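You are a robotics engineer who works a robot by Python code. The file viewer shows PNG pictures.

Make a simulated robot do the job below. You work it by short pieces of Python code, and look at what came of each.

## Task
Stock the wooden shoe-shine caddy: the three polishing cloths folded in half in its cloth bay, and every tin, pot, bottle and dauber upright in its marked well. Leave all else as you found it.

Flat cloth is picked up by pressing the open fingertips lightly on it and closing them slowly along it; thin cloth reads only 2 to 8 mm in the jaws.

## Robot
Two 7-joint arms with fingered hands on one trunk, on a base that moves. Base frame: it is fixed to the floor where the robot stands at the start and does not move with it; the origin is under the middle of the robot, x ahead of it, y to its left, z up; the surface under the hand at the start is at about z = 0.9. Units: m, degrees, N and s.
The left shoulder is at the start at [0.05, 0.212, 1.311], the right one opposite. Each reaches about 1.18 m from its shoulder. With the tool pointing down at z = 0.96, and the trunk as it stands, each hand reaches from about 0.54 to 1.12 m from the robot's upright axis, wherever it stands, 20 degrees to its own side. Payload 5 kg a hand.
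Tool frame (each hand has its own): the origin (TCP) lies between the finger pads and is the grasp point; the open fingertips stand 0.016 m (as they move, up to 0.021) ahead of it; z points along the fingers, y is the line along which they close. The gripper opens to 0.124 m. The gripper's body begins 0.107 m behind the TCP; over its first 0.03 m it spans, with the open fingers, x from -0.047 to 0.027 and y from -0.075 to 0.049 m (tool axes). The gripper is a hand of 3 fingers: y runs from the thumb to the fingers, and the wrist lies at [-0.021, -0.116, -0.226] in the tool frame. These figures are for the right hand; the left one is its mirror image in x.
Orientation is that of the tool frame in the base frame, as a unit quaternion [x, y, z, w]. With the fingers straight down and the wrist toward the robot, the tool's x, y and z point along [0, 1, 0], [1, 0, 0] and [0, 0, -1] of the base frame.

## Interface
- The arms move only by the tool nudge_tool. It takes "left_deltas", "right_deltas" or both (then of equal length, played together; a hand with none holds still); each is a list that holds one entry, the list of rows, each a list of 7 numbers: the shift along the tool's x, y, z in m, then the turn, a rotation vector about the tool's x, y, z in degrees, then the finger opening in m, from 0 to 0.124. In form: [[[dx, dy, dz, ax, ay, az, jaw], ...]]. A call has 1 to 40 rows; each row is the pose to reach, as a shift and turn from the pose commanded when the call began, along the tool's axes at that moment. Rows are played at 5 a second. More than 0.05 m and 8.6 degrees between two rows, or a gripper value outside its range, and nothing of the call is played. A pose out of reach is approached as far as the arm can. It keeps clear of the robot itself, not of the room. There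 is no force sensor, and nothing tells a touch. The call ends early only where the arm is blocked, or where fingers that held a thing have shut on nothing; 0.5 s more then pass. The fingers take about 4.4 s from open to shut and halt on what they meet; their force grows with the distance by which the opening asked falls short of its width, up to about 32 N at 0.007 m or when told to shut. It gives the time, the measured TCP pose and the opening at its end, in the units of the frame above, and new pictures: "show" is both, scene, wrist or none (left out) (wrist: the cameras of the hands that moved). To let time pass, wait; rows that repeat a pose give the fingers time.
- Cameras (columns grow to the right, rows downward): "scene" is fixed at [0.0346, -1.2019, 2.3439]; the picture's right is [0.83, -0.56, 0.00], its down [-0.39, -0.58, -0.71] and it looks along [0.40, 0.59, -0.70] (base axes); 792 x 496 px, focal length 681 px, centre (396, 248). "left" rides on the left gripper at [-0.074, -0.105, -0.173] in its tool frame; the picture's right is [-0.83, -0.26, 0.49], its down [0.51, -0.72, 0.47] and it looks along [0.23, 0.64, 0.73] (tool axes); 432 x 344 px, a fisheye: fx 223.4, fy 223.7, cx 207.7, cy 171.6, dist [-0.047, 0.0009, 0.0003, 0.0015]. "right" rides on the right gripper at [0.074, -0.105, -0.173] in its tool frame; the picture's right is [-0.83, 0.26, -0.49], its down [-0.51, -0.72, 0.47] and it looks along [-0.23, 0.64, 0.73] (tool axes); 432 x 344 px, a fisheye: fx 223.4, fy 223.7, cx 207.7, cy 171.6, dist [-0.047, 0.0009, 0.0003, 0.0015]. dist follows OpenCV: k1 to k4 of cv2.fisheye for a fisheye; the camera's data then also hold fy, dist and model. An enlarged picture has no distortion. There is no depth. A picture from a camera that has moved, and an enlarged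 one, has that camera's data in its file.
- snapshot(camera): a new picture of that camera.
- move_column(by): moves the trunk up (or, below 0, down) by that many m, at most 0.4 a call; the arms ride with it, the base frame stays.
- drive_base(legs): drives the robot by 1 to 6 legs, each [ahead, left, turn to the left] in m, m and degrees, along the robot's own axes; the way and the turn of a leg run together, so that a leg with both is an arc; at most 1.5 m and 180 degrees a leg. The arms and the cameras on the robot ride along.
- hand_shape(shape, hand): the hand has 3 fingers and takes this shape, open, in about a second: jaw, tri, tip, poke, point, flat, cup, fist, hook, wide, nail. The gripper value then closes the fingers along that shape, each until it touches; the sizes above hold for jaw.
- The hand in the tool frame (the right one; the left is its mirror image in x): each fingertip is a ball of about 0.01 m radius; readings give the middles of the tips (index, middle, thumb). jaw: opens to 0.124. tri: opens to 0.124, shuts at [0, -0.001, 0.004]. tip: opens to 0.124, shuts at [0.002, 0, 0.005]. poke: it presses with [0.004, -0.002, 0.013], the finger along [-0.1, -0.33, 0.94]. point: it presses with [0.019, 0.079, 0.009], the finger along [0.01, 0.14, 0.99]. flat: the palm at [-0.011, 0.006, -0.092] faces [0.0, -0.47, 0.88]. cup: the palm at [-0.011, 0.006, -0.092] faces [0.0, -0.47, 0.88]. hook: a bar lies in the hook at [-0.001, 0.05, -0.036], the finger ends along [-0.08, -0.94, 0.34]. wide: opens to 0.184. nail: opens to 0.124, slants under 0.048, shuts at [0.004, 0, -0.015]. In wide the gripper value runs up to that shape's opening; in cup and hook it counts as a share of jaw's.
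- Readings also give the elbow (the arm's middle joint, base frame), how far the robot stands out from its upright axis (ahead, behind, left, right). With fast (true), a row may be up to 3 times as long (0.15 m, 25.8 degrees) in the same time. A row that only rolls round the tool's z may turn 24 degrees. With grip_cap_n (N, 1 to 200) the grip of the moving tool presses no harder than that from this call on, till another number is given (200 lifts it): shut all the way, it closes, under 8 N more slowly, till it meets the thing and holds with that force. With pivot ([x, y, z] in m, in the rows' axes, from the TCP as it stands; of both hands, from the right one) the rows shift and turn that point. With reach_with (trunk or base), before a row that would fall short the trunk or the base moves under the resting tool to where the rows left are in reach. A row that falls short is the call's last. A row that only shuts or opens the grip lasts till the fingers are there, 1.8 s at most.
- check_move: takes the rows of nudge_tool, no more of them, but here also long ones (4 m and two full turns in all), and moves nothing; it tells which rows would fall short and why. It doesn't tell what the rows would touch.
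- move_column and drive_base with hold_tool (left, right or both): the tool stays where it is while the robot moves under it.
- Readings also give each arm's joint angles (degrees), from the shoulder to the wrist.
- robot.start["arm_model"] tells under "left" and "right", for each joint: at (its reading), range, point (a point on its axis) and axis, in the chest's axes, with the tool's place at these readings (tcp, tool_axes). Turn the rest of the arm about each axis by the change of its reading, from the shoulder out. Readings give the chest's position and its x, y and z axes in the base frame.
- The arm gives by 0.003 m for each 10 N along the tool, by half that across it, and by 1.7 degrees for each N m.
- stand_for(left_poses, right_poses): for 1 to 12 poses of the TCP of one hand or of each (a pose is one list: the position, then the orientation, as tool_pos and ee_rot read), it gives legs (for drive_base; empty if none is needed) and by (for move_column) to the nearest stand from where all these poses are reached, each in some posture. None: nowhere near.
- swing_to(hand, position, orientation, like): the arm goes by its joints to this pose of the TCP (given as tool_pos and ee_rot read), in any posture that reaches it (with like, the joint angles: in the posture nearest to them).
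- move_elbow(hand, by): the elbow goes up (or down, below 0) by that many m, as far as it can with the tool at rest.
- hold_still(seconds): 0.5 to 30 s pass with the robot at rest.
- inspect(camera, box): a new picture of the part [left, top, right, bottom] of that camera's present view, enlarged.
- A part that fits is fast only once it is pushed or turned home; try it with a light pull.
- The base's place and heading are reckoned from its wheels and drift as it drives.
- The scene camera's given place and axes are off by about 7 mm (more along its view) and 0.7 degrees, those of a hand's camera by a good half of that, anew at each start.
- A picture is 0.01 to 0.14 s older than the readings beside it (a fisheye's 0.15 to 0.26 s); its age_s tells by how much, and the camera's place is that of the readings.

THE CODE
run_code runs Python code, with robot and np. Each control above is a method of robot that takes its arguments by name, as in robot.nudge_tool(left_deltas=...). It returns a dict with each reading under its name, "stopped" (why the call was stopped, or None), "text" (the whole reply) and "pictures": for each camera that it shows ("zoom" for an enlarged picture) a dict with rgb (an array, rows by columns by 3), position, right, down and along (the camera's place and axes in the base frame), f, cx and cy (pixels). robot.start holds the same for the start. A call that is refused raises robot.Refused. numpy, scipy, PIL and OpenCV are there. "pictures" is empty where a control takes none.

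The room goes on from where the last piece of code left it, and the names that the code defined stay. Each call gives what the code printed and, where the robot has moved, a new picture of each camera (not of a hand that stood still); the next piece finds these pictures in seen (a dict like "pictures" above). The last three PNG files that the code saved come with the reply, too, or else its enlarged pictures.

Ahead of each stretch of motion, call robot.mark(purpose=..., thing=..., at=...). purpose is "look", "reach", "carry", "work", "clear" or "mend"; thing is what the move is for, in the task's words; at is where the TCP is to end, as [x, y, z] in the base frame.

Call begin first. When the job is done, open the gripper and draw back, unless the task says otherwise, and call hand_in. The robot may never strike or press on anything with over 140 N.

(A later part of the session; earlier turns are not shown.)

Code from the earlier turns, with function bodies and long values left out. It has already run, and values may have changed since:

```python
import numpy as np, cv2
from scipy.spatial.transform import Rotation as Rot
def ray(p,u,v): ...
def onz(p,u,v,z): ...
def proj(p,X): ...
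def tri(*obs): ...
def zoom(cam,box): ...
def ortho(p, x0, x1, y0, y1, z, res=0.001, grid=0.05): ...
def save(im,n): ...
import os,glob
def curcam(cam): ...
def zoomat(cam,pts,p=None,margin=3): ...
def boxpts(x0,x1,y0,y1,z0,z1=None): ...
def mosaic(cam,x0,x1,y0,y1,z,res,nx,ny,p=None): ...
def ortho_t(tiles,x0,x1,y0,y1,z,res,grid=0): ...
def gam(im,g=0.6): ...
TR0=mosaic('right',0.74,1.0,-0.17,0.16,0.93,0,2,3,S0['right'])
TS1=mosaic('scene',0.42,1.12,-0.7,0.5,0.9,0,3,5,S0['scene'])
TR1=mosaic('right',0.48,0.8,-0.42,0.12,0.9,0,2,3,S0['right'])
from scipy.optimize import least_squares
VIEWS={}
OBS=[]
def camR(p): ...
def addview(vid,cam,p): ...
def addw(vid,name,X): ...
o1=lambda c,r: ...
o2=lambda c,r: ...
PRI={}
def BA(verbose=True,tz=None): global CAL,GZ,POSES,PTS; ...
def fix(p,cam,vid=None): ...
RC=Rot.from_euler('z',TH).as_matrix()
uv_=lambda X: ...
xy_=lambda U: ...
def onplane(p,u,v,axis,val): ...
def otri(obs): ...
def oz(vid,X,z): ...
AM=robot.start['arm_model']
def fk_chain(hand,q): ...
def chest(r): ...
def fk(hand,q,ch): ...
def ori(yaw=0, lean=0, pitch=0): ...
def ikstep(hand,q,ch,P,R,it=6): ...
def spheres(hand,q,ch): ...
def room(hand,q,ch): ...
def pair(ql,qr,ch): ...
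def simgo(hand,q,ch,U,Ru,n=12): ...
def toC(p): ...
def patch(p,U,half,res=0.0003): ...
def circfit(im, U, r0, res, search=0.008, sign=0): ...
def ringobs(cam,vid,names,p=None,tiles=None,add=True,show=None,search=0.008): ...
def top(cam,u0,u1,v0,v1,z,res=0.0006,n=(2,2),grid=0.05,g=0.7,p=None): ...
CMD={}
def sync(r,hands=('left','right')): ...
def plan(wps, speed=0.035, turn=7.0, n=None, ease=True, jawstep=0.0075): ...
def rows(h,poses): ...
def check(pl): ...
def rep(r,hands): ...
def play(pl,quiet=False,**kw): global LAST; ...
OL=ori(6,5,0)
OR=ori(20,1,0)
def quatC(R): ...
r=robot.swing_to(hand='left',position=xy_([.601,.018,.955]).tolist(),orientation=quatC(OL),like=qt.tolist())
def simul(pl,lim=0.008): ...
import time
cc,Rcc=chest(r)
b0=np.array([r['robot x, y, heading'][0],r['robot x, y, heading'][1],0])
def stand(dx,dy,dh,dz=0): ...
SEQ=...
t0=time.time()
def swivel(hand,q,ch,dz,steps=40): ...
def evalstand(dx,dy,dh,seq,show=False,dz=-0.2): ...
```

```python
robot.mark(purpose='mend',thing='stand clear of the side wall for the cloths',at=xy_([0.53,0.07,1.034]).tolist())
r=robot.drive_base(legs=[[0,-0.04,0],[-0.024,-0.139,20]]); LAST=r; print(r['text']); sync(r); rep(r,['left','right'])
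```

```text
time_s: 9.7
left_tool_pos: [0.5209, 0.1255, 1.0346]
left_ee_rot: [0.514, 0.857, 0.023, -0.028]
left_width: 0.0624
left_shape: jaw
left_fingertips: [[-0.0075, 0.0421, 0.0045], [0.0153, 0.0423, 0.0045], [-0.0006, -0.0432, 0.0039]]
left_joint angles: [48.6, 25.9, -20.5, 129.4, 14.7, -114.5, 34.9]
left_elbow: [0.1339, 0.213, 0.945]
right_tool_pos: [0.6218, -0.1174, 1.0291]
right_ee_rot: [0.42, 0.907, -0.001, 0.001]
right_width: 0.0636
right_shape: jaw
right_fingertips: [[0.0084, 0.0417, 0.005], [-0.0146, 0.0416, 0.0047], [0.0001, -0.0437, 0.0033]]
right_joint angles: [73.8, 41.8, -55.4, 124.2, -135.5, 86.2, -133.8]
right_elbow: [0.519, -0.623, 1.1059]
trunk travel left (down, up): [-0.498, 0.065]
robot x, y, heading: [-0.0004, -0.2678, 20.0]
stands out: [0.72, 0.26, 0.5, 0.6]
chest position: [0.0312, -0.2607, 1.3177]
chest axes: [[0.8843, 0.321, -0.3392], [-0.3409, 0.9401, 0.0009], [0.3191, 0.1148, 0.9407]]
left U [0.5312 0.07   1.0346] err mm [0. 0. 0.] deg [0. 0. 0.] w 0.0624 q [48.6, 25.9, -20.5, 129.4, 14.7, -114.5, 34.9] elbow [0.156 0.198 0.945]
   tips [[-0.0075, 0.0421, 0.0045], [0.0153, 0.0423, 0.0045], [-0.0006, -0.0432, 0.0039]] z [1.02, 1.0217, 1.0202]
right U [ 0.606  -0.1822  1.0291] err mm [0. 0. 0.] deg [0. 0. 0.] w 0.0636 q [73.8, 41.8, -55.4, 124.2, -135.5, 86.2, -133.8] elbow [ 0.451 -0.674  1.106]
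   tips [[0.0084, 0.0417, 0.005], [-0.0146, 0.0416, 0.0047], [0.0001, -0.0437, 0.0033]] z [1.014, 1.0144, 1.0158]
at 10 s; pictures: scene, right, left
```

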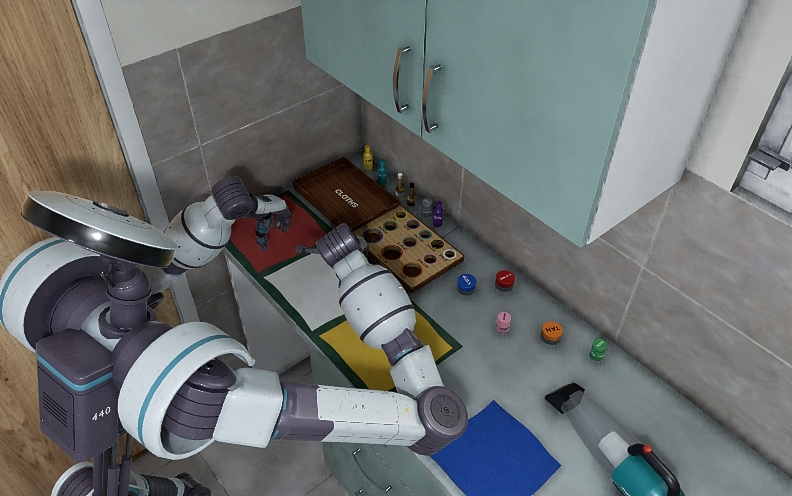

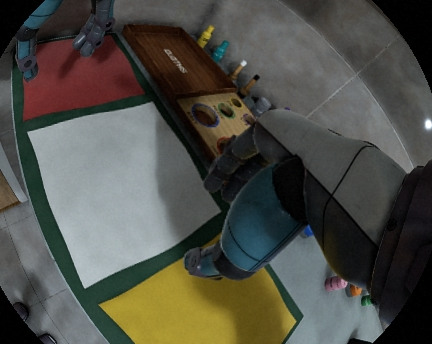

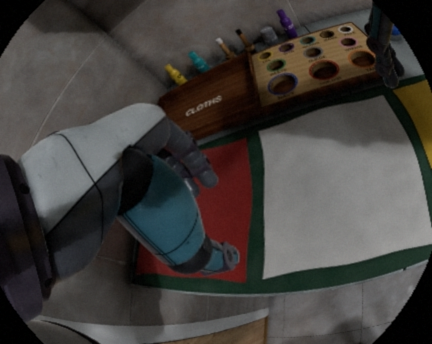

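```python
STAND=0; DRIFT={0:np.zeros(3)}; PIV=np.array([0.7,0,0])
for v in VIEWS.values(): v['stand']=0
def addview(vid,cam,p): VIEWS[vid]=dict(cam=cam,o=np.array(p['position'],float),R=camR(p),stand=STAND)
def drf(d):
    R=Rot.from_euler('z',d[2]).as_matrix(); return R,PIV-R@PIV+[d[0],d[1],0]
def t2m(X): R,t=drf(DRIFT[STAND]); return np.array(X)@R.T+t
def m2t(X): R,t=drf(DRIFT[STAND]); return (np.array(X)-t)@R
def RDm(): return drf(DRIFT[STAND])[0]
def told(U): return m2t(xy_(U)).round(4).tolist()
def fix(p,cam,vid=None):
    q=dict(p); R=camR(p); c=CAL[cam]
    if vid: o,R2=POSES[vid]
    else:
        o=np.array(p['position'])+R@c[:3]; R2=R@Rot.from_rotvec(c[3:]).as_matrix()
        if cam!='scene': o=t2m(o); R2=RDm()@R2
    q['position']=o; q['right'],q['down'],q['along']=R2.T; return q
def chest(r): return t2m(r['chest position']),RDm()@np.array(r['chest axes']).T
def meas(r,h): return uv_(t2m(r[h+'_tool_pos'])),RC.T@RDm()@Rot.from_quat(r[h+'_ee_rot']).as_matrix()
def sync(r,hands=('left','right')):
    for h in hands: CMD[h]=[*meas(r,h),r[h+'_width']]
def rep(r,hands):
    for h in hands:
        U,R=meas(r,h)
        print(h,'U',U.round(4),'err mm',((U-CMD[h][0])*1000).round(1),'deg',Rot.from_matrix(R@CMD[h][1].T).as_rotvec(degrees=True).round(1),'w',r[h+'_width'],'q',r[h+'_joint angles'],'elbow',uv_(t2m(r[h+'_elbow'])).round(3))
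        print('   tips',r[h+'_fingertips'],'z',[round(float((U+R@np.array(t))[2]-0.01),4) for t in r[h+'_fingertips']])
from scipy.sparse import lil_matrix
def BA(verbose=False):
    global CAL,PTS,POSES,GZ
    old={h:(m2t(xy_(c[0])),RDm().T@RC@c[1]) for h,c in CMD.items()}
    names=sorted({o[1] for o in OBS}); cams=['scene','left','right']; vids=[v for v in VIEWS if VIEWS[v]['cam']!='scene']
    groups=sorted({n[:2] for n in names if n[1:2]=='_'}); ns=len(DRIFT); X0=[]
    for n in names:
        A=np.zeros((3,3));b=np.zeros(3)
        for v,_,d in [o for o in OBS if o[1]==n]:
            dd=VIEWS[v]['R']@d;M=np.eye(3)-np.outer(dd,dd);A+=M;b+=M@VIEWS[v]['o']
        A[2,2]+=1e-3;b[2]+=0.92e-3; X0.append(PTS.get(n,np.linalg.solve(A,b)))
    i0=18+3*ns; i1=i0+6*len(vids); i2=i1+len(groups)
    x0=np.concatenate([*[CAL[c] for c in cams],*[DRIFT[s] for s in range(ns)],np.zeros(6*len(vids)),[GZ.get(g,0.91) for g in groups],np.ravel(X0)])
    VL=list(VIEWS); ov=np.array([VL.index(o[0]) for o in OBS]); on=np.array([names.index(o[1]) for o in OBS]); od=np.array([o[2] for o in OBS])
    VO=np.array([VIEWS[v]['o'] for v in VL]); VR=np.array([VIEWS[v]['R'] for v in VL]); vc=np.array([cams.index(VIEWS[v]['cam']) for v in VL])
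    vs=np.array([VIEWS[v]['stand'] if v in vids else ns for v in VL]); ve=np.array([vids.index(v) if v in vids else len(vids) for v in VL])
    def poses(x):
        c=x[:18].reshape(3,6)[vc]; O=VO+np.einsum('nij,nj->ni',VR,c[:,:3]); R=VR@Rot.from_rotvec(c[:,3:]).as_matrix()
        d=np.vstack([x[18:i0].reshape(-1,3),np.zeros(3)])[vs]; Rd=Rot.from_rotvec(d*[0,0,1]).as_matrix(); O=np.einsum('nij,nj->ni',Rd,O-PIV)+PIV+d*[1,1,0]; R=Rd@R
        e=np.vstack([x[i0:i1].reshape(-1,6),np.zeros(6)])[ve]; return O+e[:,:3],Rot.from_rotvec(e[:,3:]).as_matrix()@R
    sg=np.where(vc[ov]==0,0.0008,0.0005)[:,None]; gi=[(i,i1+groups.index(n[:2]),0.001 if n[0]=='c' else 0.0002) for i,n in enumerate(names) if n[1:2]=='_']; gi=np.array(gi)
    def f(x):
        O,R=poses(x); X=x[i2:].reshape(-1,3); d=np.einsum('nij,nj->ni',R[ov],od)
        r=[(np.cross(X[on]-O[ov],d)/sg).ravel(),x[0:3]/0.006,x[3:6]/np.radians(0.5),x[6:9]/0.003,x[9:12]/np.radians(0.3),x[12:15]/0.003,x[15:18]/np.radians(0.3),x[18:21]/1e-5,x[21:i0]/0.02]
        e=x[i0:i1].reshape(-1,6); r+=[e[:,:3].ravel()/0.0015,e[:,3:].ravel()/np.radians(0.15),(X[gi[:,0].astype(int),2]-x[gi[:,1].astype(int)])/gi[:,2],[(x[i1+groups.index(g)]-m)/s for g,(m,s) in PRI.items()]]
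        return np.concatenate(r)
    s=least_squares(f,x0,loss='soft_l1',f_scale=2.0,x_scale=0.003,max_nfev=30); x=s.x; cov=np.linalg.pinv(s.jac.T@s.jac)
    CAL={c:x[6*i:6*i+6] for i,c in enumerate(cams)}; PTS=dict(zip(names,x[i2:].reshape(-1,3))); POSES=dict(zip(VL,zip(*poses(x)))); GZ=dict(zip(groups,x[i1:i2]))
    for k in range(ns): DRIFT[k]=x[18+3*k:21+3*k]
    for h,(P,R) in old.items(): CMD[h][0]=uv_(t2m(P)); CMD[h][1]=RC.T@RDm()@R
    res=np.linalg.norm(f(x)[:3*len(OBS)].reshape(-1,3),axis=1)
    print('rms',res.mean().round(2),'worst',[(OBS[i][0],OBS[i][1],float(res[i].round(1))) for i in np.argsort(-res)[:4]])
    for c in cams: print(c,(CAL[c][:3]*1000).round(1),np.degrees(CAL[c][3:]).round(2),end='; ')
    print('\ndrift',(DRIFT[STAND][:2]*1000).round(1),np.degrees(DRIFT[STAND][2]).round(2),{g:(float(x[i1+i].round(4)),float(np.sqrt(cov[i1+i,i1+i]).round(4))) for i,g in enumerate(groups)})
    for v in vids[-6:]:
        e=x[i0+6*vids.index(v):][:6]; print(v,(e[:3]*1000).round(1),np.degrees(e[3:]).round(2),end='; ')
    print()
TPL={}
def mktpl(n,tiles,cam,vid):
    U=uv_(PTS[n]); t=max(tiles,key=lambda t:patch(fix(t,cam,vid),U,0.02,0.002)[1].mean()); TPL[n]=patch(fix(t,cam,vid),U,0.012)[0]
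for n in 'c_rFL c_rFR c_rNR c_wFL c_wNL c_wNR c_yNL c_yFR m_FL m_FR m_NR'.split(): mktpl(n,TS1,'scene','s')
for n in 'c_wFR c_yFL c_yNR'.split(): mktpl(n,TR1+TR0,'right','r0')
U=uv_(PTS['S']); t=max(TS1,key=lambda t:patch(fix(t,'scene'),U,0.02,0.002)[1].mean()); TPL['S']=patch(fix(t,'scene'),U,0.014)[0]
def tplobs(cam,vid,names,p=None,thr=0.85):
    p=p or curcam(cam)
    if vid not in VIEWS: addview(vid,cam,p)
    for n in names:
        U=uv_(PTS[n]); h=0.028; c=proj(fix(p,cam),xy_(U))[0]; H,W=p['rgb'].shape[:2]
        if not(8<c[0]<W-8 and 8<c[1]<H-8): continue
        tf=fix(zoomat(cam,xy_(boxpts(U[0]-h,U[0]+h,U[1]-h,U[1]+h,U[2])),fix(p,cam),1),cam); im,m=patch(tf,U,h)
        f_=lambda a:cv2.GaussianBlur(np.log(a.astype(np.float32)+8),(0,0),1.5)
        M=cv2.matchTemplate(f_(im),f_(TPL[n]),cv2.TM_CCOEFF_NORMED); i,j=np.unravel_index(M.argmax(),M.shape); k=M.shape[0]//2
        C=U+[-(i-k)*0.0003,-(j-k)*0.0003,0]; print(n,((C-U)*1000).round(1)[:2],round(float(M.max()),2),end=' | ')
        if M.max()>thr:
            d=camR(tf).T@(xy_(C)-tf['position']); OBS[:]=[o for o in OBS if not(o[0]==vid and o[1]==n)]; OBS.append((vid,n,d/np.linalg.norm(d)))
    print()
STAND=1; DRIFT[1]=np.zeros(3)
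tplobs('right','r2','c_wFL c_wNL c_wNR c_yNL c_rNR c_rFR c_yFR m_FR S'.split()); ringobs('right','r2',['NAVY','PASTE','OIL'])
tplobs('left','l2','c_wFL c_wNL c_wNR c_wFR c_yFL c_rNR c_rFR S'.split()); ringobs('left','l2',['NAVY','OXBLOOD','PASTE','SUEDE','DYE','DARK'],show='a.png')
BA()
```

```text
c_wFL [-3.  6.] 0.98 | c_wNL [-1.8  3. ] 1.0 | c_wNR [0.6 4.5] 0.99 | c_yNL [1.5 3.3] 0.92 | c_rNR [-2.4  3. ] 0.98 | c_rFR [-3.3  6. ] 0.92 | c_yFR [3.6 7.8] 0.88 | m_FR [4.5 6.3] 0.98 | S [-3.9  7.8] 0.98 | 
NAVY [-2.   7.8] 0.0322 1.84 | PASTE [-1.8  8.6] 0.0233 1.43 | OIL [3.2 8.4] 0.021 0.65 | 
c_wFL [-0.9  4.2] 0.98 | c_wNL [0.  1.8] 1.0 | c_wFR [2.4 5.1] 0.98 | c_yFL [2.1 3.6] 0.73 | c_rNR [-0.6  2.4] 0.93 | c_rFR [-1.8  4.5] 0.88 | S [-3.6  5.4] 0.98 | 
NAVY [-0.3  6. ] 0.032 1.75 | OXBLOOD [1.6 6.1] 0.0321 1.8 | PASTE [-0.8  6.8] 0.0232 1.39 | SUEDE [0.9 6.9] 0.0233 0.93 | DYE [-0.6  7.6] 0.0202 1.55 | DARK [1.7 7.7] 0.0192 2.31 | 
rms 0.44 worst [('r2', 'w_OIL', 4.9), ('l0', 't_seam', 2.0), ('s', 'navyT', 1.4), ('r0', 't_seam', 1.3)]
scene [-0.1 -2.4 -0. ] [-0.05  0.01 -0.53]; left [-1.9  3.2 -1.5] [ 0.1  -0.32  0.32]; right [2.  1.6 4.2] [-0.2  -0.18  0.06]; 
drift [ 0.2 -5.7] -0.63 {'c_': (0.9054, 0.0022), 'm_': (0.9025, 0.0023), 't_': (0.9011, 0.0022), 'w_': (0.921, 0.0021)}
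r0 [ 0.2  0.2 -0.5] [-0.02 -0.01  0.02]; l0 [0.2 0.2 0.2] [0.01 0.03 0.01]; r1 [-0.1 -0.2 -0.5] [-0.01  0.03 -0.03]; l1 [-0.3 -0.3 -0.1] [ 0.02 -0.03 -0.03]; r2 [ 0.8 -0.4  0.4] [ 0.01  0.06 -0.01]; l2 [-0.8  0.4  0.2] [ 0.07 -0.01 -0.02];
at 10 s; pictures: a.png
```

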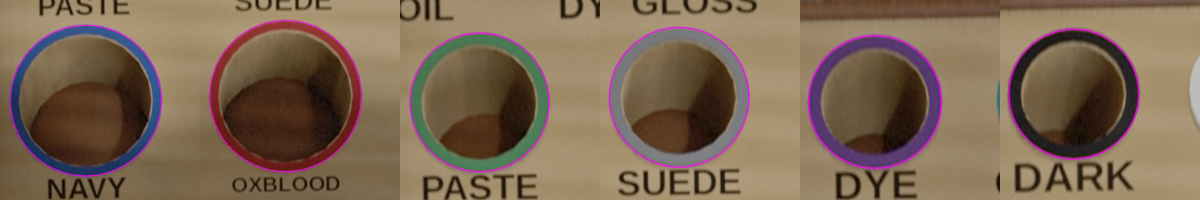

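```python
OBS[:]=[o for o in OBS if not(o[0]=='r2' and o[1]=='w_OIL')]
for n in ('c_wFL','c_wFR','c_wNL','c_wNR'): print(n,uv_(PTS[n]).round(4))
def go(wps,purpose,thing,lim=0.008,play_kw={},**kw):
    pl=plan(wps,**kw)
    if not simul(pl,lim): print('NOT PLAYED'); return None
    h=list(pl)[-1]; robot.mark(purpose=purpose,thing=thing,at=told(pl[h][-1][0]))
    return play(pl,**play_kw)
pl=plan({'left':[([.601,.018,.94],OL,.055)],'right':[([.597,-.162,.94],OR,.055)]}); print(simul(pl)); check(pl)
```

```text
c_wFL [0.7244 0.0531 0.9059]
c_wFR [ 0.7204 -0.1951  0.9059]
c_wNL [0.4736 0.0593 0.9054]
c_wNR [ 0.4696 -0.1875  0.9048]
rows 6 {('l', 'top'): (0.057, 'hand', 5), ('l', 'lim'): (2.6, 'j6', 0), ('r', 'top'): (0.057, 'hand', 5), 'pair': (0.01, 'cam', 'cam', 5)} {'left': [47.0, 24.0, -28.0, 118.0, 16.0, -96.0, 26.0], 'right': [67.0, 37.0, -60.0, 122.0, -151.0, 89.0, -120.0]}
True
every row is in reach
left fingertips at the last pose, as now bent (base frame): [[0.637, 0.088, 0.934], [0.632, 0.111, 0.936], [0.552, 0.077, 0.936]]
right fingertips at the last pose, as now bent (base frame): [[0.645, -0.067, 0.935], [0.655, -0.087, 0.935], [0.572, -0.112, 0.937]]
at 10 s; pictures: scene
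```

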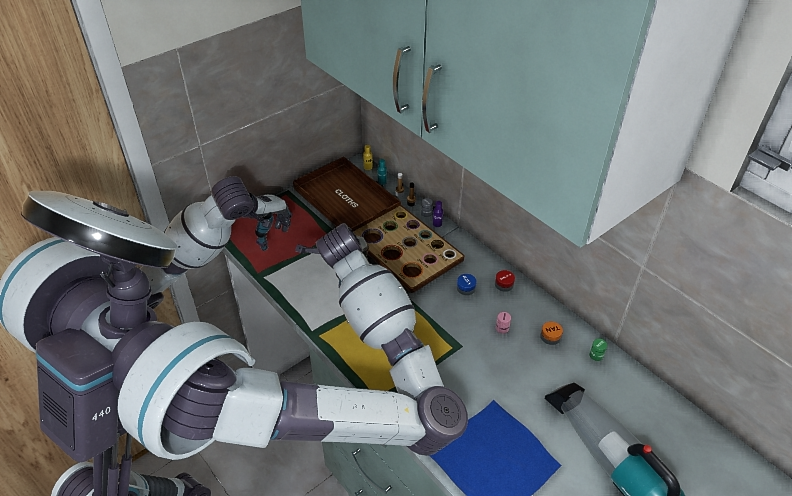

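```python
r=go({'right':[([.597,-.162,.94],OR,.055)],'left':[([.601,.018,.94],OL,.055)]},'reach','white polishing cloth',speed=0.028)
```

```text
rows 7 {('r', 'top'): (0.057, 'hand', 6), ('l', 'top'): (0.057, 'hand', 6), ('l', 'lim'): (2.2, 'j6', 0), 'pair': (0.01, 'cam', 'cam', 6)} {'right': [67.0, 37.0, -60.0, 122.0, -151.0, 89.0, -120.0], 'left': [47.0, 24.0, -28.0, 118.0, 16.0, -96.0, 26.0]}
t 11.6 chest [0.0309, -0.2595, 1.3176]
right U [ 0.5968 -0.1615  0.9401] err mm [-0.2  0.5  0.1] deg [ 0.2  0.  -0.2] w 0.0552 q [67.5, 37.3, -60.8, 121.9, -150.8, 88.3, -118.9] elbow [ 0.427 -0.649  1.055]
   tips [[0.0078, 0.037, 0.0056], [-0.0146, 0.038, 0.0048], [0.0, -0.0382, 0.0025]] z [0.9247, 0.925, 0.9276]
left U [0.6005 0.0187 0.9397] err mm [-0.5  0.7 -0.3] deg [-0.1  0.4  0.2] w 0.0554 q [46.7, 23.9, -27.3, 117.7, 16.3, -96.7, 25.7] elbow [0.153 0.178 0.929]
   tips [[-0.0083, 0.0368, 0.0048], [0.0149, 0.0368, 0.005], [0.0004, -0.0385, 0.0043]] z [0.9239, 0.9257, 0.9257]
at 12 s; pictures: scene, right, left
```

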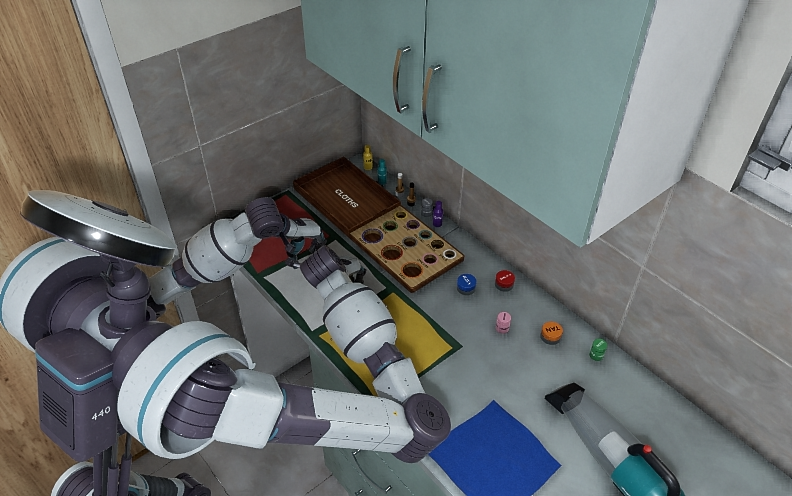

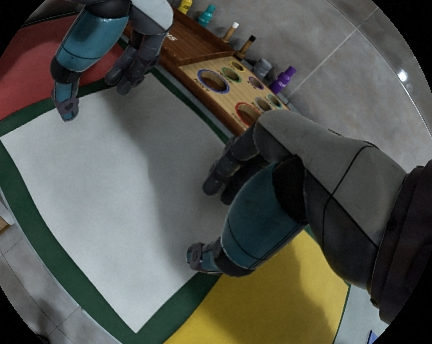

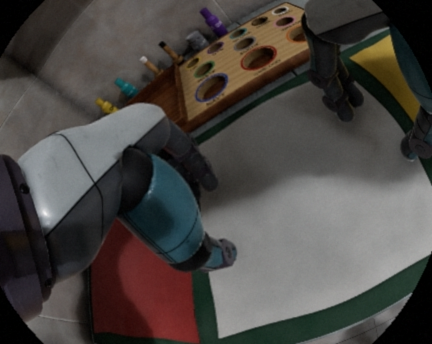

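```python
tplobs('right','r3','c_wNL c_wNR c_rNR S'.split()); ringobs('right','r3',['NAVY','PASTE'])
tplobs('left','l3','c_wNL c_wFR c_yFL c_rNR'.split()); ringobs('left','l3',['NAVY','OXBLOOD','PASTE','SUEDE'])
BA()
q=swivel('left',r['left_joint angles'],chest(r),-0.045); print(q.round(),uv_(fk('left',q,chest(r))[2][3]).round(3))
robot.mark(purpose='mend',thing='left elbow in, away from the wall',at=r['left_tool_pos'])
r=robot.move_elbow(hand='left',by=-0.045); LAST=r; print(r['stopped']); rep(r,['left'])
```

```text
c_wNR [ 0.  -0.9] 0.99 | S [ 4.8 -7.2] 0.99 | 
NAVY [ 1.1 -6.6] 0.0322 1.8 | PASTE [ 1.1 -7.5] 0.0234 1.4 | 
c_wFR [5.1 3.6] 0.43 | c_yFL [-0.9 -5.4] 0.82 | 
NAVY [-0.2 -6.2] 0.032 1.7 | OXBLOOD [-0.8 -5.5] 0.032 1.79 | PASTE [-0.6 -6.7] 0.0233 1.29 | SUEDE [-0.9 -6.1] 0.0232 0.98 | 
rms 0.36 worst [('l0', 't_seam', 1.9), ('s', 'navyT', 1.3), ('r0', 't_seam', 1.2), ('s', 'oxT', 0.9)]
scene [-1.6 -1.6 -0.8] [-0.04  0.02 -0.51]; left [-2.   4.2 -2.1] [ 0.11 -0.33  0.35]; right [1.4 2.4 3. ] [-0.19 -0.15  0.02]; 
drift [-0.7 -2.9] -0.41 {'c_': (0.9051, 0.0021), 'm_': (0.9026, 0.0022), 't_': (0.9008, 0.0021), 'w_': (0.9207, 0.002)}
r1 [ 0.1 -0.3 -0.5] [ 0.    0.03 -0.03]; l1 [-0.5 -0.2 -0.1] [-0.01 -0.01  0.01]; r2 [ 0.7 -1.2 -0. ] [ 0.03  0.01 -0.31]; l2 [ 0.1 -1.1 -0.1] [ 0.07 -0.02 -0.23]; r3 [-0.4  0.6  0.4] [-0.03  0.02  0.5 ]; l3 [-0.4  1.9  0.4] [ 0.05 -0.01  0.12]; 
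[  41.   10.  -15.  118.    5. -100.    9.] [0.151 0.067 0.882]
None
left U [0.5998 0.0215 0.9397] err mm [-0.2  1.  -0.3] deg [-0.  0.  0.] w 0.0554 q [41.4, 11.5, -16.4, 117.8, 6.6, -99.2, 11.4] elbow [0.15  0.082 0.885]
   tips [[-0.0083, 0.0368, 0.0048], [0.0149, 0.0368, 0.005], [0.0004, -0.0385, 0.0043]] z [0.9242, 0.926, 0.9255]
at 13 s; pictures: scene, 153_zoom.png, 154_zoom.png, 155_zoom.png
```

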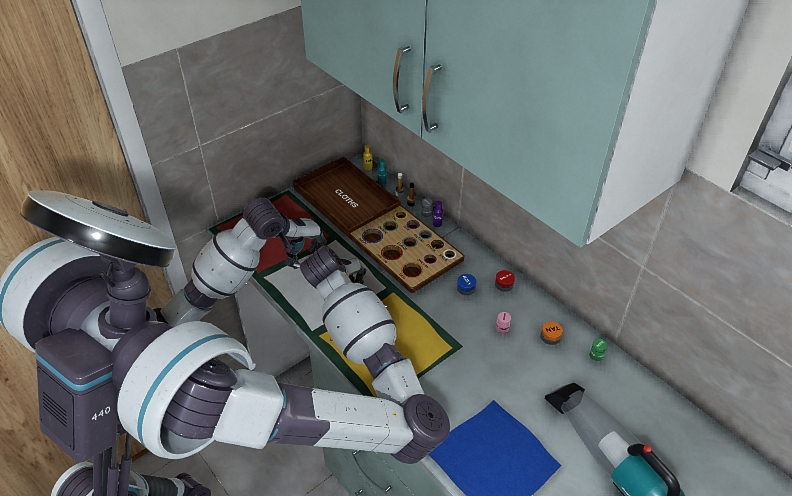

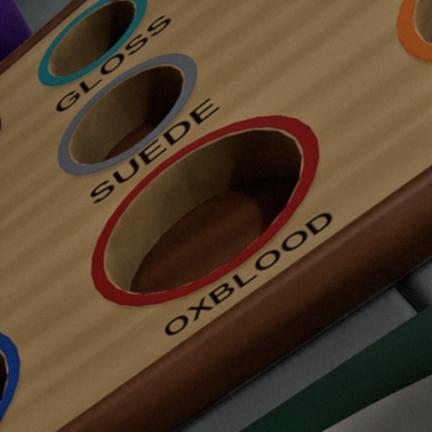

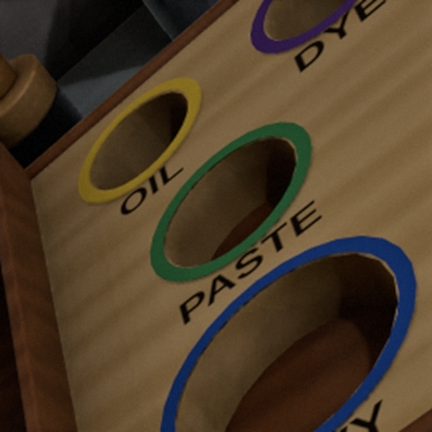

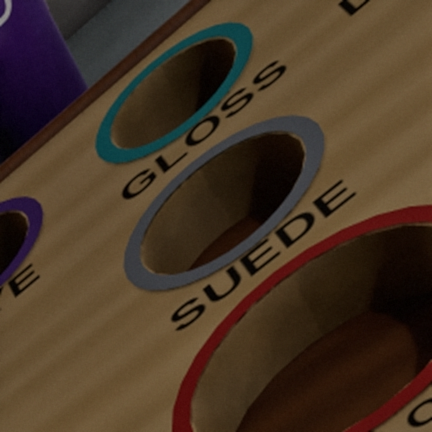

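```python
s=robot.snapshot(camera='right'); print(s['text'], {k:v for k,v in s['pictures']['right'].items() if k!='rgb'}); print(VIEWS['r3'])
tplobs('right','r4','c_wNL c_wNR c_rNR S'.split()); ringobs('right','r4',['NAVY','PASTE'])
tplobs('left','l4','c_wNL c_wFR c_yFL c_rNR'.split()); ringobs('left','l4',['NAVY','OXBLOOD','PASTE','SUEDE'])
ringobs('scene','s',['OXBLOOD','TAN','DARK','PALE','GLOSS','SUEDE','GREASE'],add=False)
print([ (o[1],o[2].round(4)) for o in OBS if o[0]=='r3']); print([ (o[1],o[2].round(4)) for o in OBS if o[0]=='r4'])
for f in glob.glob('[abc].png'): os.remove(f)
save(np.zeros((8,8,3),np.uint8),'a.png')
```

```text
taken {'position': array([ 0.4856, -0.0768,  1.1146]), 'right': array([ 0.6095, -0.6336,  0.4764]), 'down': array([-0.4217, -0.768 , -0.482 ]), 'along': array([ 0.6714,  0.0928, -0.7353]), 'f': 223.4, 'cx': 207.7, 'cy': 171.6, 'fy': 223.7, 'dist': array([-0.047 ,  0.0009,  0.0003,  0.0015]), 'model': 'fisheye', 'age_s': 0.19}
{'cam': 'right', 'o': array([ 0.4859, -0.0773,  1.1145]), 'R': array([[ 0.60935352, -0.42272581,  0.67081382],
       [-0.63443864, -0.76739148,  0.09272503],
       [ 0.47557955, -0.48209253, -0.73580628]]), 'stand': 1}
c_wNR [-0.6  0.6] 0.99 | S [-0.3 -3. ] 0.99 | 
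NAVY [-1.2 -2. ] 0.0321 1.79 | PASTE [-1.4 -2.4] 0.0233 1.4 | 
c_wFR [7.2 4.8] 0.41 | c_yFL [-2.4 -1.8] 0.82 | 
NAVY [-1.8 -2.9] 0.032 1.68 | OXBLOOD [-2.7 -2.1] 0.0319 1.77 | PASTE [-3.  -3.3] 0.0232 1.29 | SUEDE [-4.1 -2.4] 0.0234 0.96 | 
OXBLOOD [-0. -0.] 0.0323 1.9 | TAN [ 0.1 -0.1] 0.0324 1.32 | DARK [0.2 0. ] 0.0194 2.58 | PALE [0.3 0.1] 0.0196 1.28 | GLOSS [0.2 0.1] 0.0203 1.76 | SUEDE [ 0.1 -0. ] 0.0235 1.03 | GREASE [0.1 0.1] 0.0235 0.9 | 
[('c_wNR', array([-0.2966,  0.6638,  0.6866])), ('S', array([-0.1488, -0.5678,  0.8096])), ('w_NAVY', array([ 0.0275, -0.3974,  0.9172])), ('w_PASTE', array([ 0.1057, -0.4219,  0.9005]))]
[('c_wNR', array([-0.2988,  0.6637,  0.6857])), ('S', array([-0.1533, -0.5672,  0.8092])), ('w_NAVY', array([ 0.0232, -0.3975,  0.9173])), ('w_PASTE', array([ 0.1014, -0.4222,  0.9008]))]
at 13 s; pictures: a.png
```

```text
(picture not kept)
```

```python
def dropview(*vs):
    OBS[:]=[o for o in OBS if o[0] not in vs]
    for v in vs: VIEWS.pop(v,None)
dropview('r2','l2','r3','l3'); BA()
OL=ori(6,3.5,0.5); OR=ori(20,1,-1.5)
r=go({'right':[([.597,-.162,.918],OR,.055)],'left':[([.601,.018,.918],OL,.055)]},'reach','white polishing cloth',speed=0.008,lim=0.005)
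```

```text
rms 0.34 worst [('l0', 't_seam', 1.8), ('s', 'navyT', 1.3), ('r0', 't_seam', 1.1), ('s', 'oxT', 0.9)]
scene [-0.4 -1.4 -0.9] [-0.02  0.03 -0.51]; left [-2.7  2.6 -1.2] [ 0.08 -0.3   0.3 ]; right [1.7 1.6 3.8] [-0.15 -0.1   0.06]; 
drift [-0.8 -2.6] 0.06 {'c_': (0.9053, 0.0022), 'm_': (0.902, 0.0023), 't_': (0.9007, 0.0021), 'w_': (0.9206, 0.0021)}
r0 [ 0.4  0.1 -0.5] [0.02 0.02 0.  ]; l0 [ 0.2  0.4 -0.1] [ 0.05  0.03 -0.02]; r1 [ 0.  -0.4 -0.5] [ 0.    0.04 -0.01]; l1 [-0.5 -0.1 -0.3] [ 0.03  0.   -0.02]; r4 [ 0.2 -0.4  0.4] [ 0.   -0.02 -0.01]; l4 [-0.2  0.4  0.7] [ 0.02 -0.07  0.01]; 
rows 5 {('r', 'top'): (0.034, 'hand', 4), ('l', 'top'): (0.035, 'hand', 4), 'pair': (0.01, 'cam', 'cam', 0)} {'right': [66.0, 37.0, -61.0, 120.0, -151.0, 88.0, -119.0], 'left': [39.0, 12.0, -16.0, 117.0, 8.0, -96.0, 11.0]}
t 14.3 chest [0.0293, -0.2593, 1.3184]
right U [ 0.597  -0.1609  0.922 ] err mm [0.  1.1 4. ] deg [ 0.2 -0.6  0.1] w 0.0559 q [66.0, 37.0, -61.0, 120.6, -151.7, 87.6, -119.2] elbow [ 0.427 -0.648  1.047]
   tips [[0.0078, 0.037, 0.0056], [-0.0148, 0.038, 0.0041], [0.0, -0.0382, 0.0025]] z [0.906, 0.9071, 0.9101]
left U [0.6001 0.0191 0.9187] err mm [-0.9  1.1  0.7] deg [-0.   0.1 -0.1] w 0.0554 q [40.1, 14.2, -17.9, 116.7, 9.7, -95.0, 13.9] elbow [0.132 0.097 0.886]
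   tips [[-0.0079, 0.0379, 0.0049], [0.0149, 0.0368, 0.005], [0.0004, -0.0385, 0.0043]] z [0.9036, 0.9049, 0.9041]
at 14 s; pictures: scene, right, left
```

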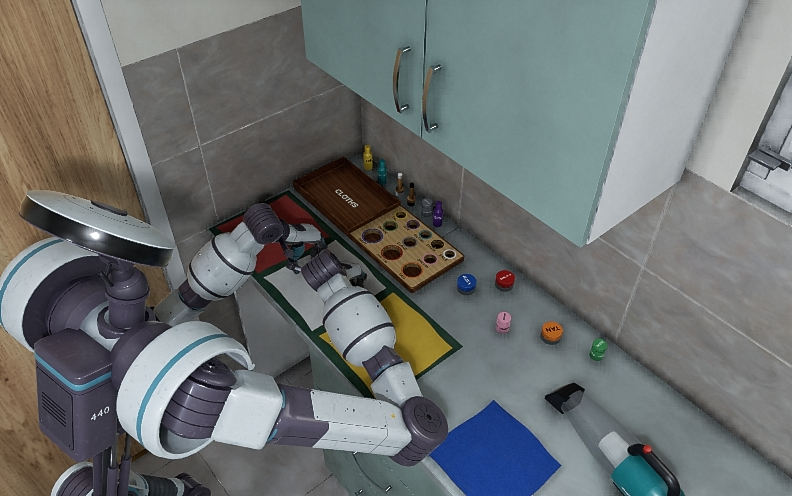

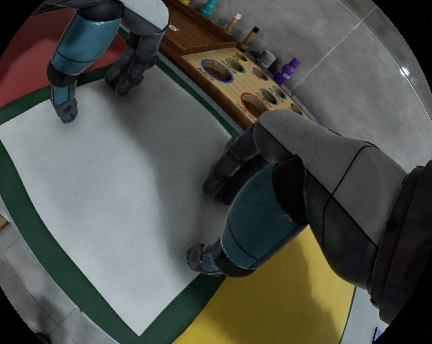

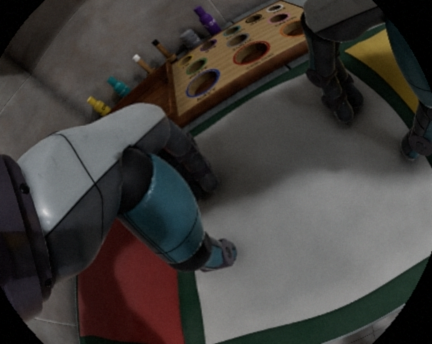

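```python
OR=ori(20,1,2.0); OL=ori(6,3,0.3)
PR=np.array([.597,-.162,.9188]); PL=np.array([.601,.018,.9165])
js=[.055,.055,.048,.041,.034,.027,.020,.013,0,0]
pl={'right':[(PR,OR,j) for j in js],'left':[(PL,OL,j) for j in js]}
robot.mark(purpose='work',thing='pinch the white polishing cloth along its middle',at=told(PL))
r=play(pl)
```

```text
STOPPED stopped in row 3 (left hand): the held thing left the tool; the commanded pose is now the measured one
t 16.3 chest [0.0305, -0.2593, 1.318]
right U [ 0.5973 -0.1606  0.9229] err mm [0.3 1.4 4.1] deg [-0.2  0.4  0. ] w 0.0482 q [65.5, 37.6, -61.5, 121.8, -154.5, 86.6, -118.2] elbow [ 0.424 -0.653  1.045]
   tips [[0.0078, 0.0326, 0.0054], [-0.0139, 0.0337, 0.0047], [0.0002, -0.0347, 0.0032]] z [0.9085, 0.9089, 0.9088]
left U [0.601  0.0183 0.9186] err mm [-0.   0.3  2.1] deg [-0.2 -0.1 -0.1] w 0.0478 q [40.0, 14.1, -17.5, 116.7, 10.2, -94.9, 14.0] elbow [0.132 0.096 0.885]
   tips [[-0.0082, 0.0319, 0.0054], [0.0147, 0.033, 0.0053], [0.0005, -0.0372, 0.0042]] z [0.903, 0.9042, 0.9042]
at 16 s; pictures: scene, right, left
```

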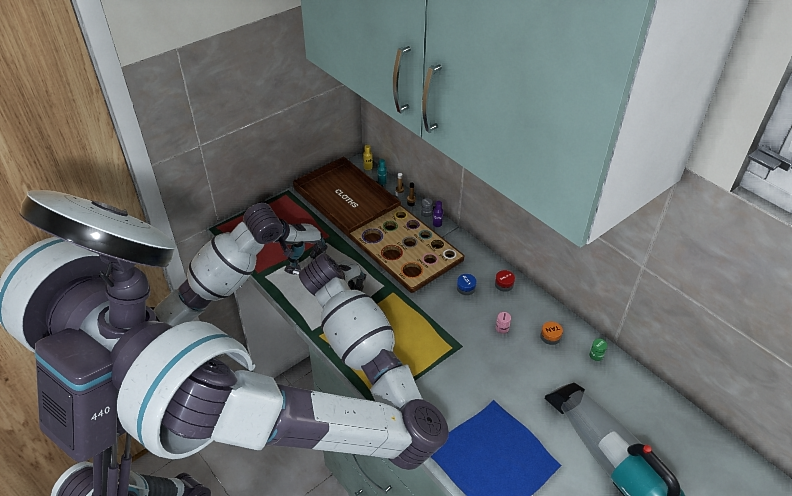

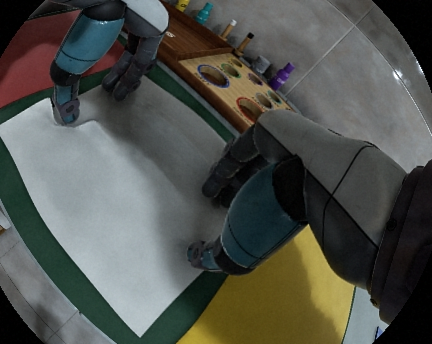

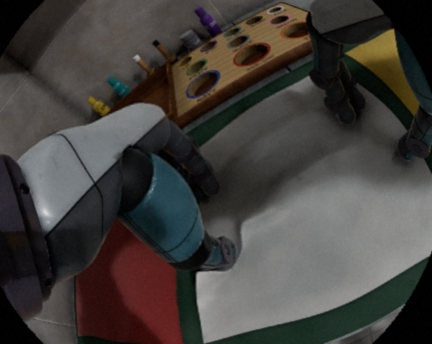

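```python
sync(r)
z=zoom('right',[20,40,190,180]); z=zoom('left',[150,120,310,300]); z=zoom('left',[290,30,432,190])
```

```text
at 17 s; pictures: 185_zoom.png, 186_zoom.png, 187_zoom.png
```

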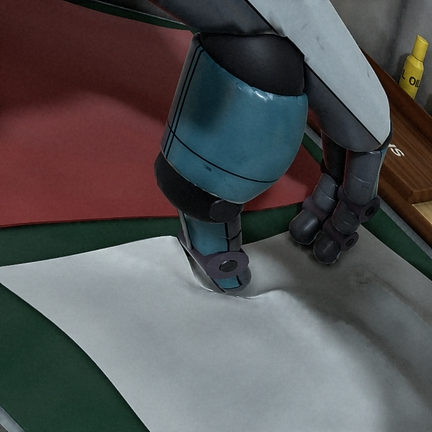

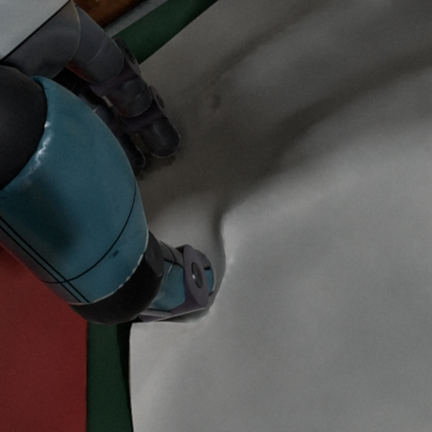

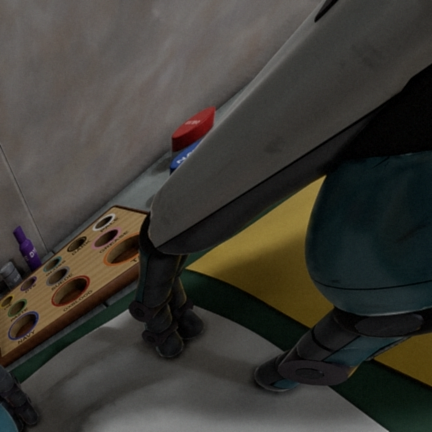

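```python
PR=CMD['right'][0]-[0,0,.0018]; PL=CMD['left'][0]-[0,0,.0012]
js=[0,0,0]
pl={'right':[(PR,OR,j) for j in js],'left':[(PL,OL,j) for j in js]}
r=play(pl)
z=zoom('right',[20,40,190,180]); z=zoom('left',[150,120,310,300]); z=zoom('left',[290,30,432,190])
```

```text
t 17.7 chest [0.0295, -0.2596, 1.3181]
right U [ 0.5967 -0.1609  0.9229] err mm [-0.6 -0.3  1.8] deg [0.2 0.3 0. ] w 0.0312 q [65.3, 37.8, -61.5, 121.9, -154.6, 86.2, -118.1] elbow [ 0.423 -0.655  1.045]
   tips [[0.0077, 0.0205, 0.0047], [-0.015, 0.0202, 0.0051], [0.0005, -0.0335, 0.005]] z [0.909, 0.9081, 0.9069]
left U [0.6001 0.018  0.9186] err mm [-0.9 -0.3  1.2] deg [-0.2 -0.1 -0.1] w 0.048 q [40.0, 14.1, -17.5, 116.7, 10.2, -94.9, 14.0] elbow [0.132 0.094 0.885]
   tips [[-0.009, 0.0327, 0.005], [0.0147, 0.033, 0.0053], [-0.0002, -0.034, 0.0022]] z [0.9034, 0.9042, 0.9062]
at 19 s; pictures: scene, right, 189_zoom.png, 190_zoom.png, 191_zoom.png
```

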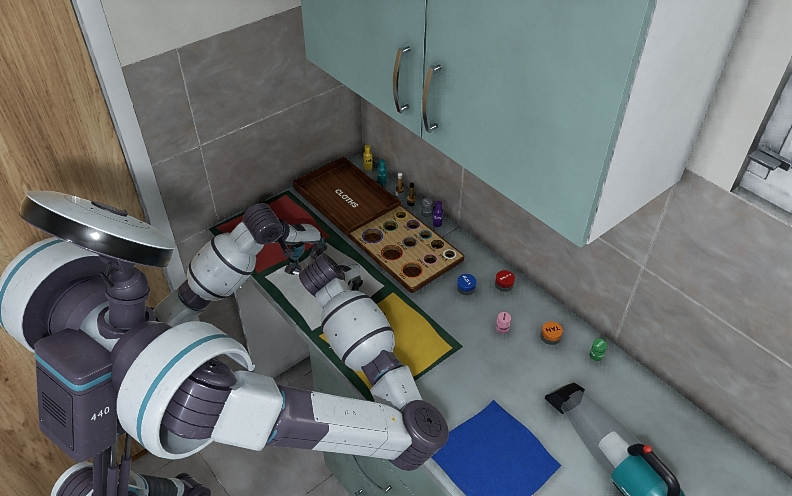

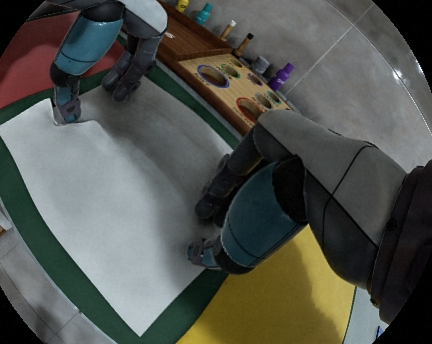

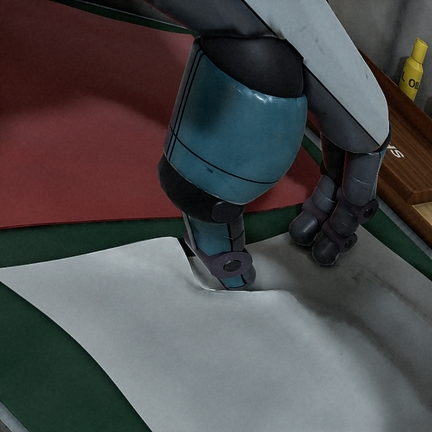

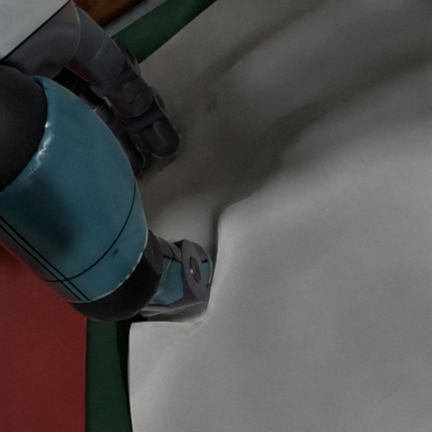

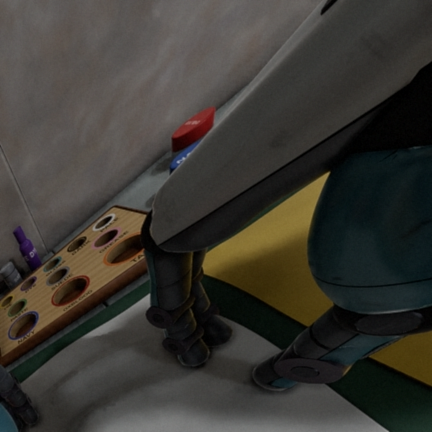

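```python
PR=PR+[0,0,.0016]; PL=PL+[0,0,.002]
js=[0,0,0,0,0]
pl={'right':[(PR,OR,j) for j in js],'left':[(PL,OL,j) for j in js]}
r=play(pl)
z=zoom('right',[20,40,190,180]); z=zoom('left',[150,120,310,300]); z=zoom('left',[290,30,432,190])
```

```text
t 20.7 chest [0.0304, -0.2592, 1.3181]
right U [ 0.5978 -0.1615  0.9224] err mm [ 0.4 -0.8 -0.3] deg [ 0.3 -0.1  0. ] w 0.0 q [65.2, 37.9, -61.5, 122.0, -155.0, 86.0, -118.0] elbow [ 0.422 -0.656  1.045]
   tips [[0.0092, 0.0024, 0.0053], [-0.0158, -0.0036, 0.0012], [-0.001, -0.0075, 0.0033]] z [0.9074, 0.9107, 0.9088]
left U [0.6003 0.0182 0.9191] err mm [-0.7 -0.1 -0.3] deg [-0.2 -0.1 -0.1] w 0.0492 q [40.0, 14.1, -17.5, 116.8, 10.2, -94.9, 14.0] elbow [0.132 0.094 0.885]
   tips [[-0.009, 0.0327, 0.005], [0.0163, 0.0331, 0.0046], [0.0002, -0.0344, 0.004]] z [0.9039, 0.9055, 0.9049]
at 21 s; pictures: scene, right, 194_zoom.png, 195_zoom.png, 196_zoom.png
```

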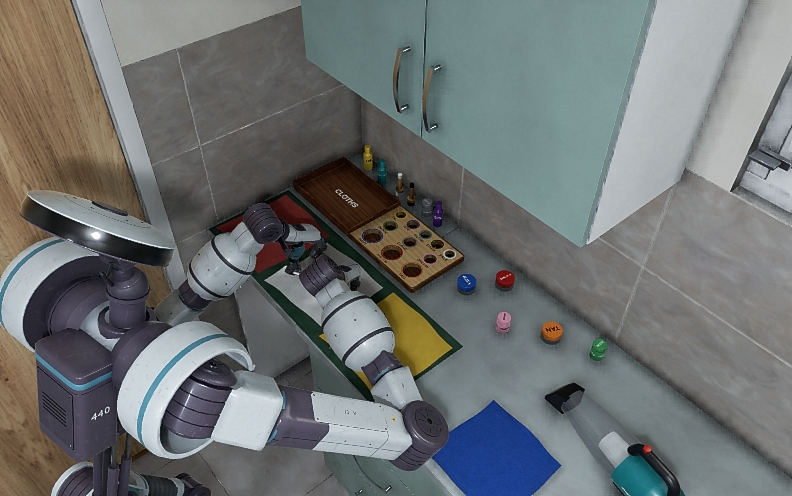

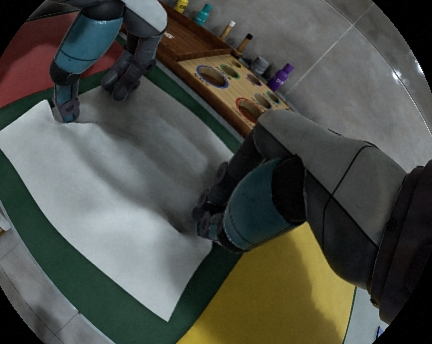

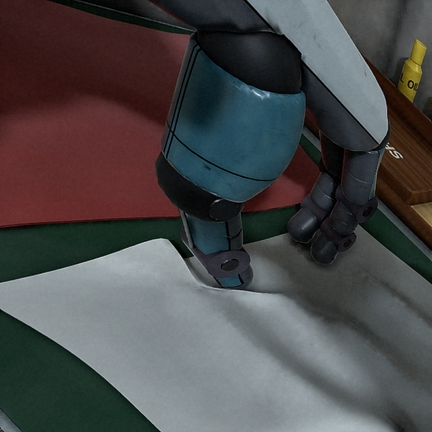

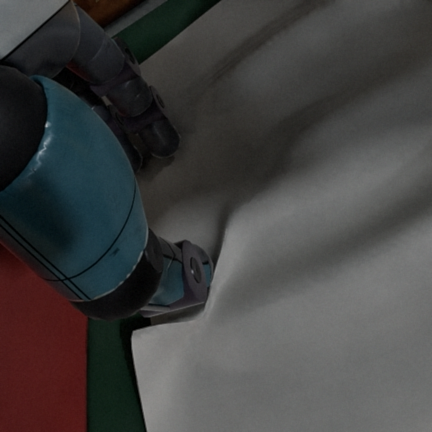

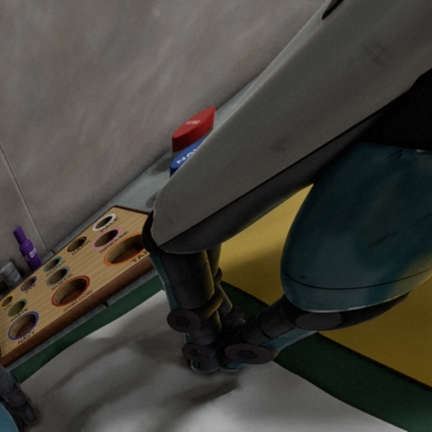

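```python
PL=PL+[0,0,.0003]
pl={'left':[(PL,OL,j) for j in [.054,0,0,0]]}
r=play(pl); rep(r,['right'])
z=zoom('right',[20,40,190,180]); z=zoom('left',[150,120,310,300]); z=zoom('right',[140,150,280,290])
```

```text
t 24.5 chest [0.0304, -0.2594, 1.3181]
left U [0.6005 0.0179 0.919 ] err mm [-0.5 -0.3 -0.7] deg [-0.2 -0.1 -0.1] w 0.0 q [40.0, 14.1, -17.5, 116.8, 10.2, -94.9, 14.0] elbow [0.132 0.094 0.885]
   tips [[-0.009, 0.0031, 0.0047], [0.0148, -0.0009, 0.0033], [0.0016, -0.0065, 0.0026]] z [0.9039, 0.9064, 0.9064]
right U [ 0.5975 -0.1617  0.9221] err mm [ 0.2 -1.1 -0.6] deg [ 0.2 -0.   0. ] w 0.0 q [65.2, 37.9, -61.5, 122.0, -155.0, 86.0, -118.0] elbow [ 0.422 -0.656  1.045]
   tips [[0.0092, 0.0024, 0.0053], [-0.0139, -0.0043, 0.0021], [0.0002, -0.0078, 0.003]] z [0.9071, 0.9096, 0.9088]
at 25 s; pictures: scene, left, 199_zoom.png, 200_zoom.png, 201_zoom.png
```

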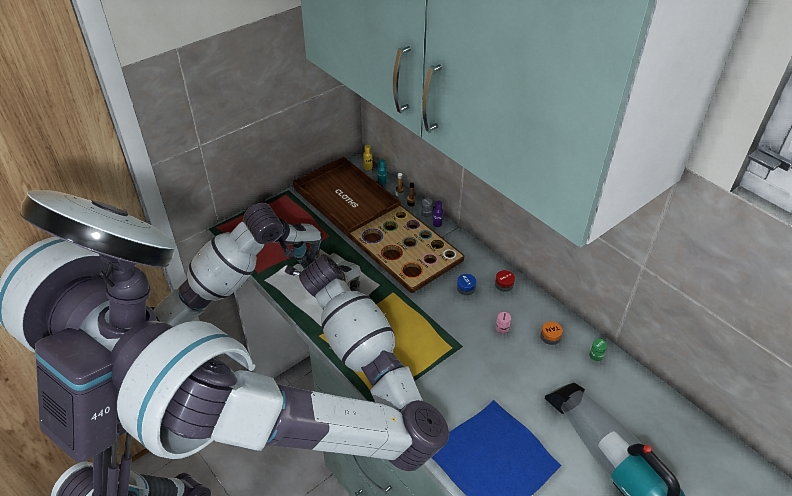

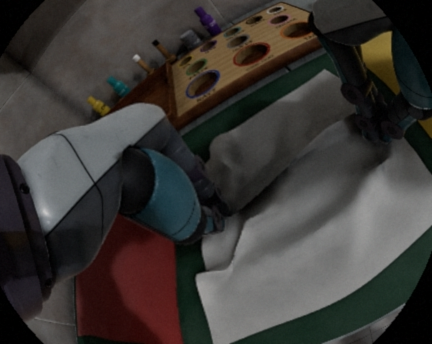

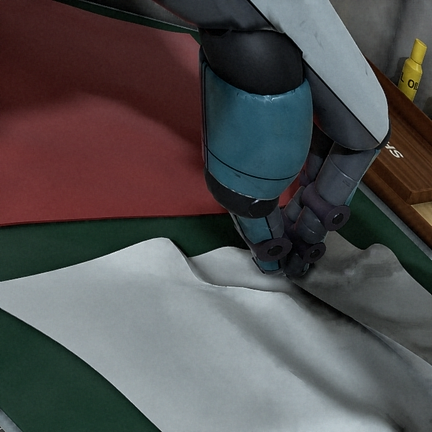

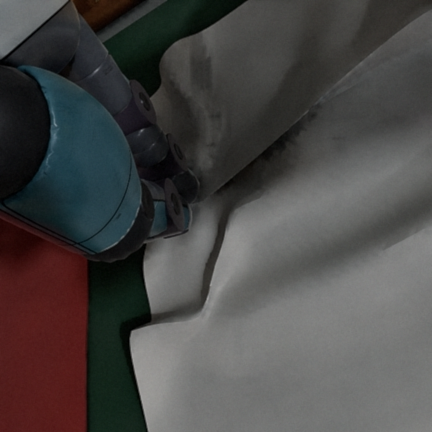

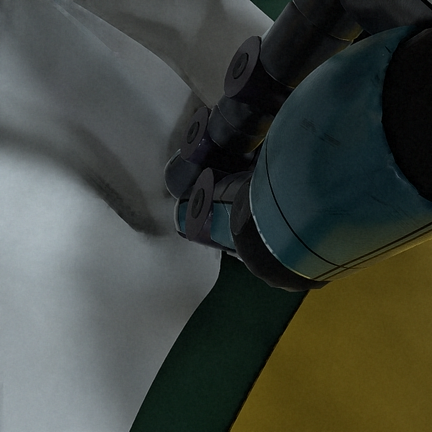

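```python
r=go({'right':[(PR+[0,0,.04],OR,0)],'left':[(PL+[0,0,.04],OL,0)]},'carry','white polishing cloth',speed=0.012,lim=0.005)
z=zoom('right',[20,40,190,180]); z=zoom('left',[150,120,310,300]); z=zoom('left',[290,30,432,190])
```

```text
rows 6 {('r', 'top'): (0.045, 'hand', 0), ('r', 'lim'): (9.4, 'j5', 0), ('l', 'top'): (0.042, 'hand', 0), 'pair': (0.017, 'cam', 'cam', 5)} {'right': [68.0, 37.0, -60.0, 124.0, -152.0, 90.0, -118.0], 'left': [43.0, 14.0, -17.0, 118.0, 11.0, -100.0, 14.0]}
t 26.2 chest [0.0306, -0.2592, 1.3181]
right U [ 0.5972 -0.1614  0.962 ] err mm [-0.2 -0.8 -0.7] deg [ 0.3 -0.1  0. ] w 0.0 q [68.2, 37.7, -60.1, 123.8, -151.6, 89.5, -118.1] elbow [ 0.436 -0.651  1.061]
   tips [[0.0099, 0.0059, 0.0049], [-0.0165, 0.0012, 0.0017], [-0.0001, -0.0063, 0.0019]] z [0.9475, 0.95, 0.9499]
left U [0.6008 0.0184 0.9585] err mm [-0.2  0.1 -1.2] deg [-0.3 -0.1 -0.1] w 0.0 q [43.2, 13.7, -16.9, 118.4, 11.3, -99.7, 14.0] elbow [0.156 0.098 0.896]
   tips [[-0.0089, 0.0058, 0.0054], [0.0165, 0.0036, 0.0039], [0.0016, -0.0065, 0.0026]] z [0.9427, 0.9454, 0.9459]
at 26 s; pictures: scene, right, left, 204_zoom.png, 205_zoom.png, 206_zoom.png
```

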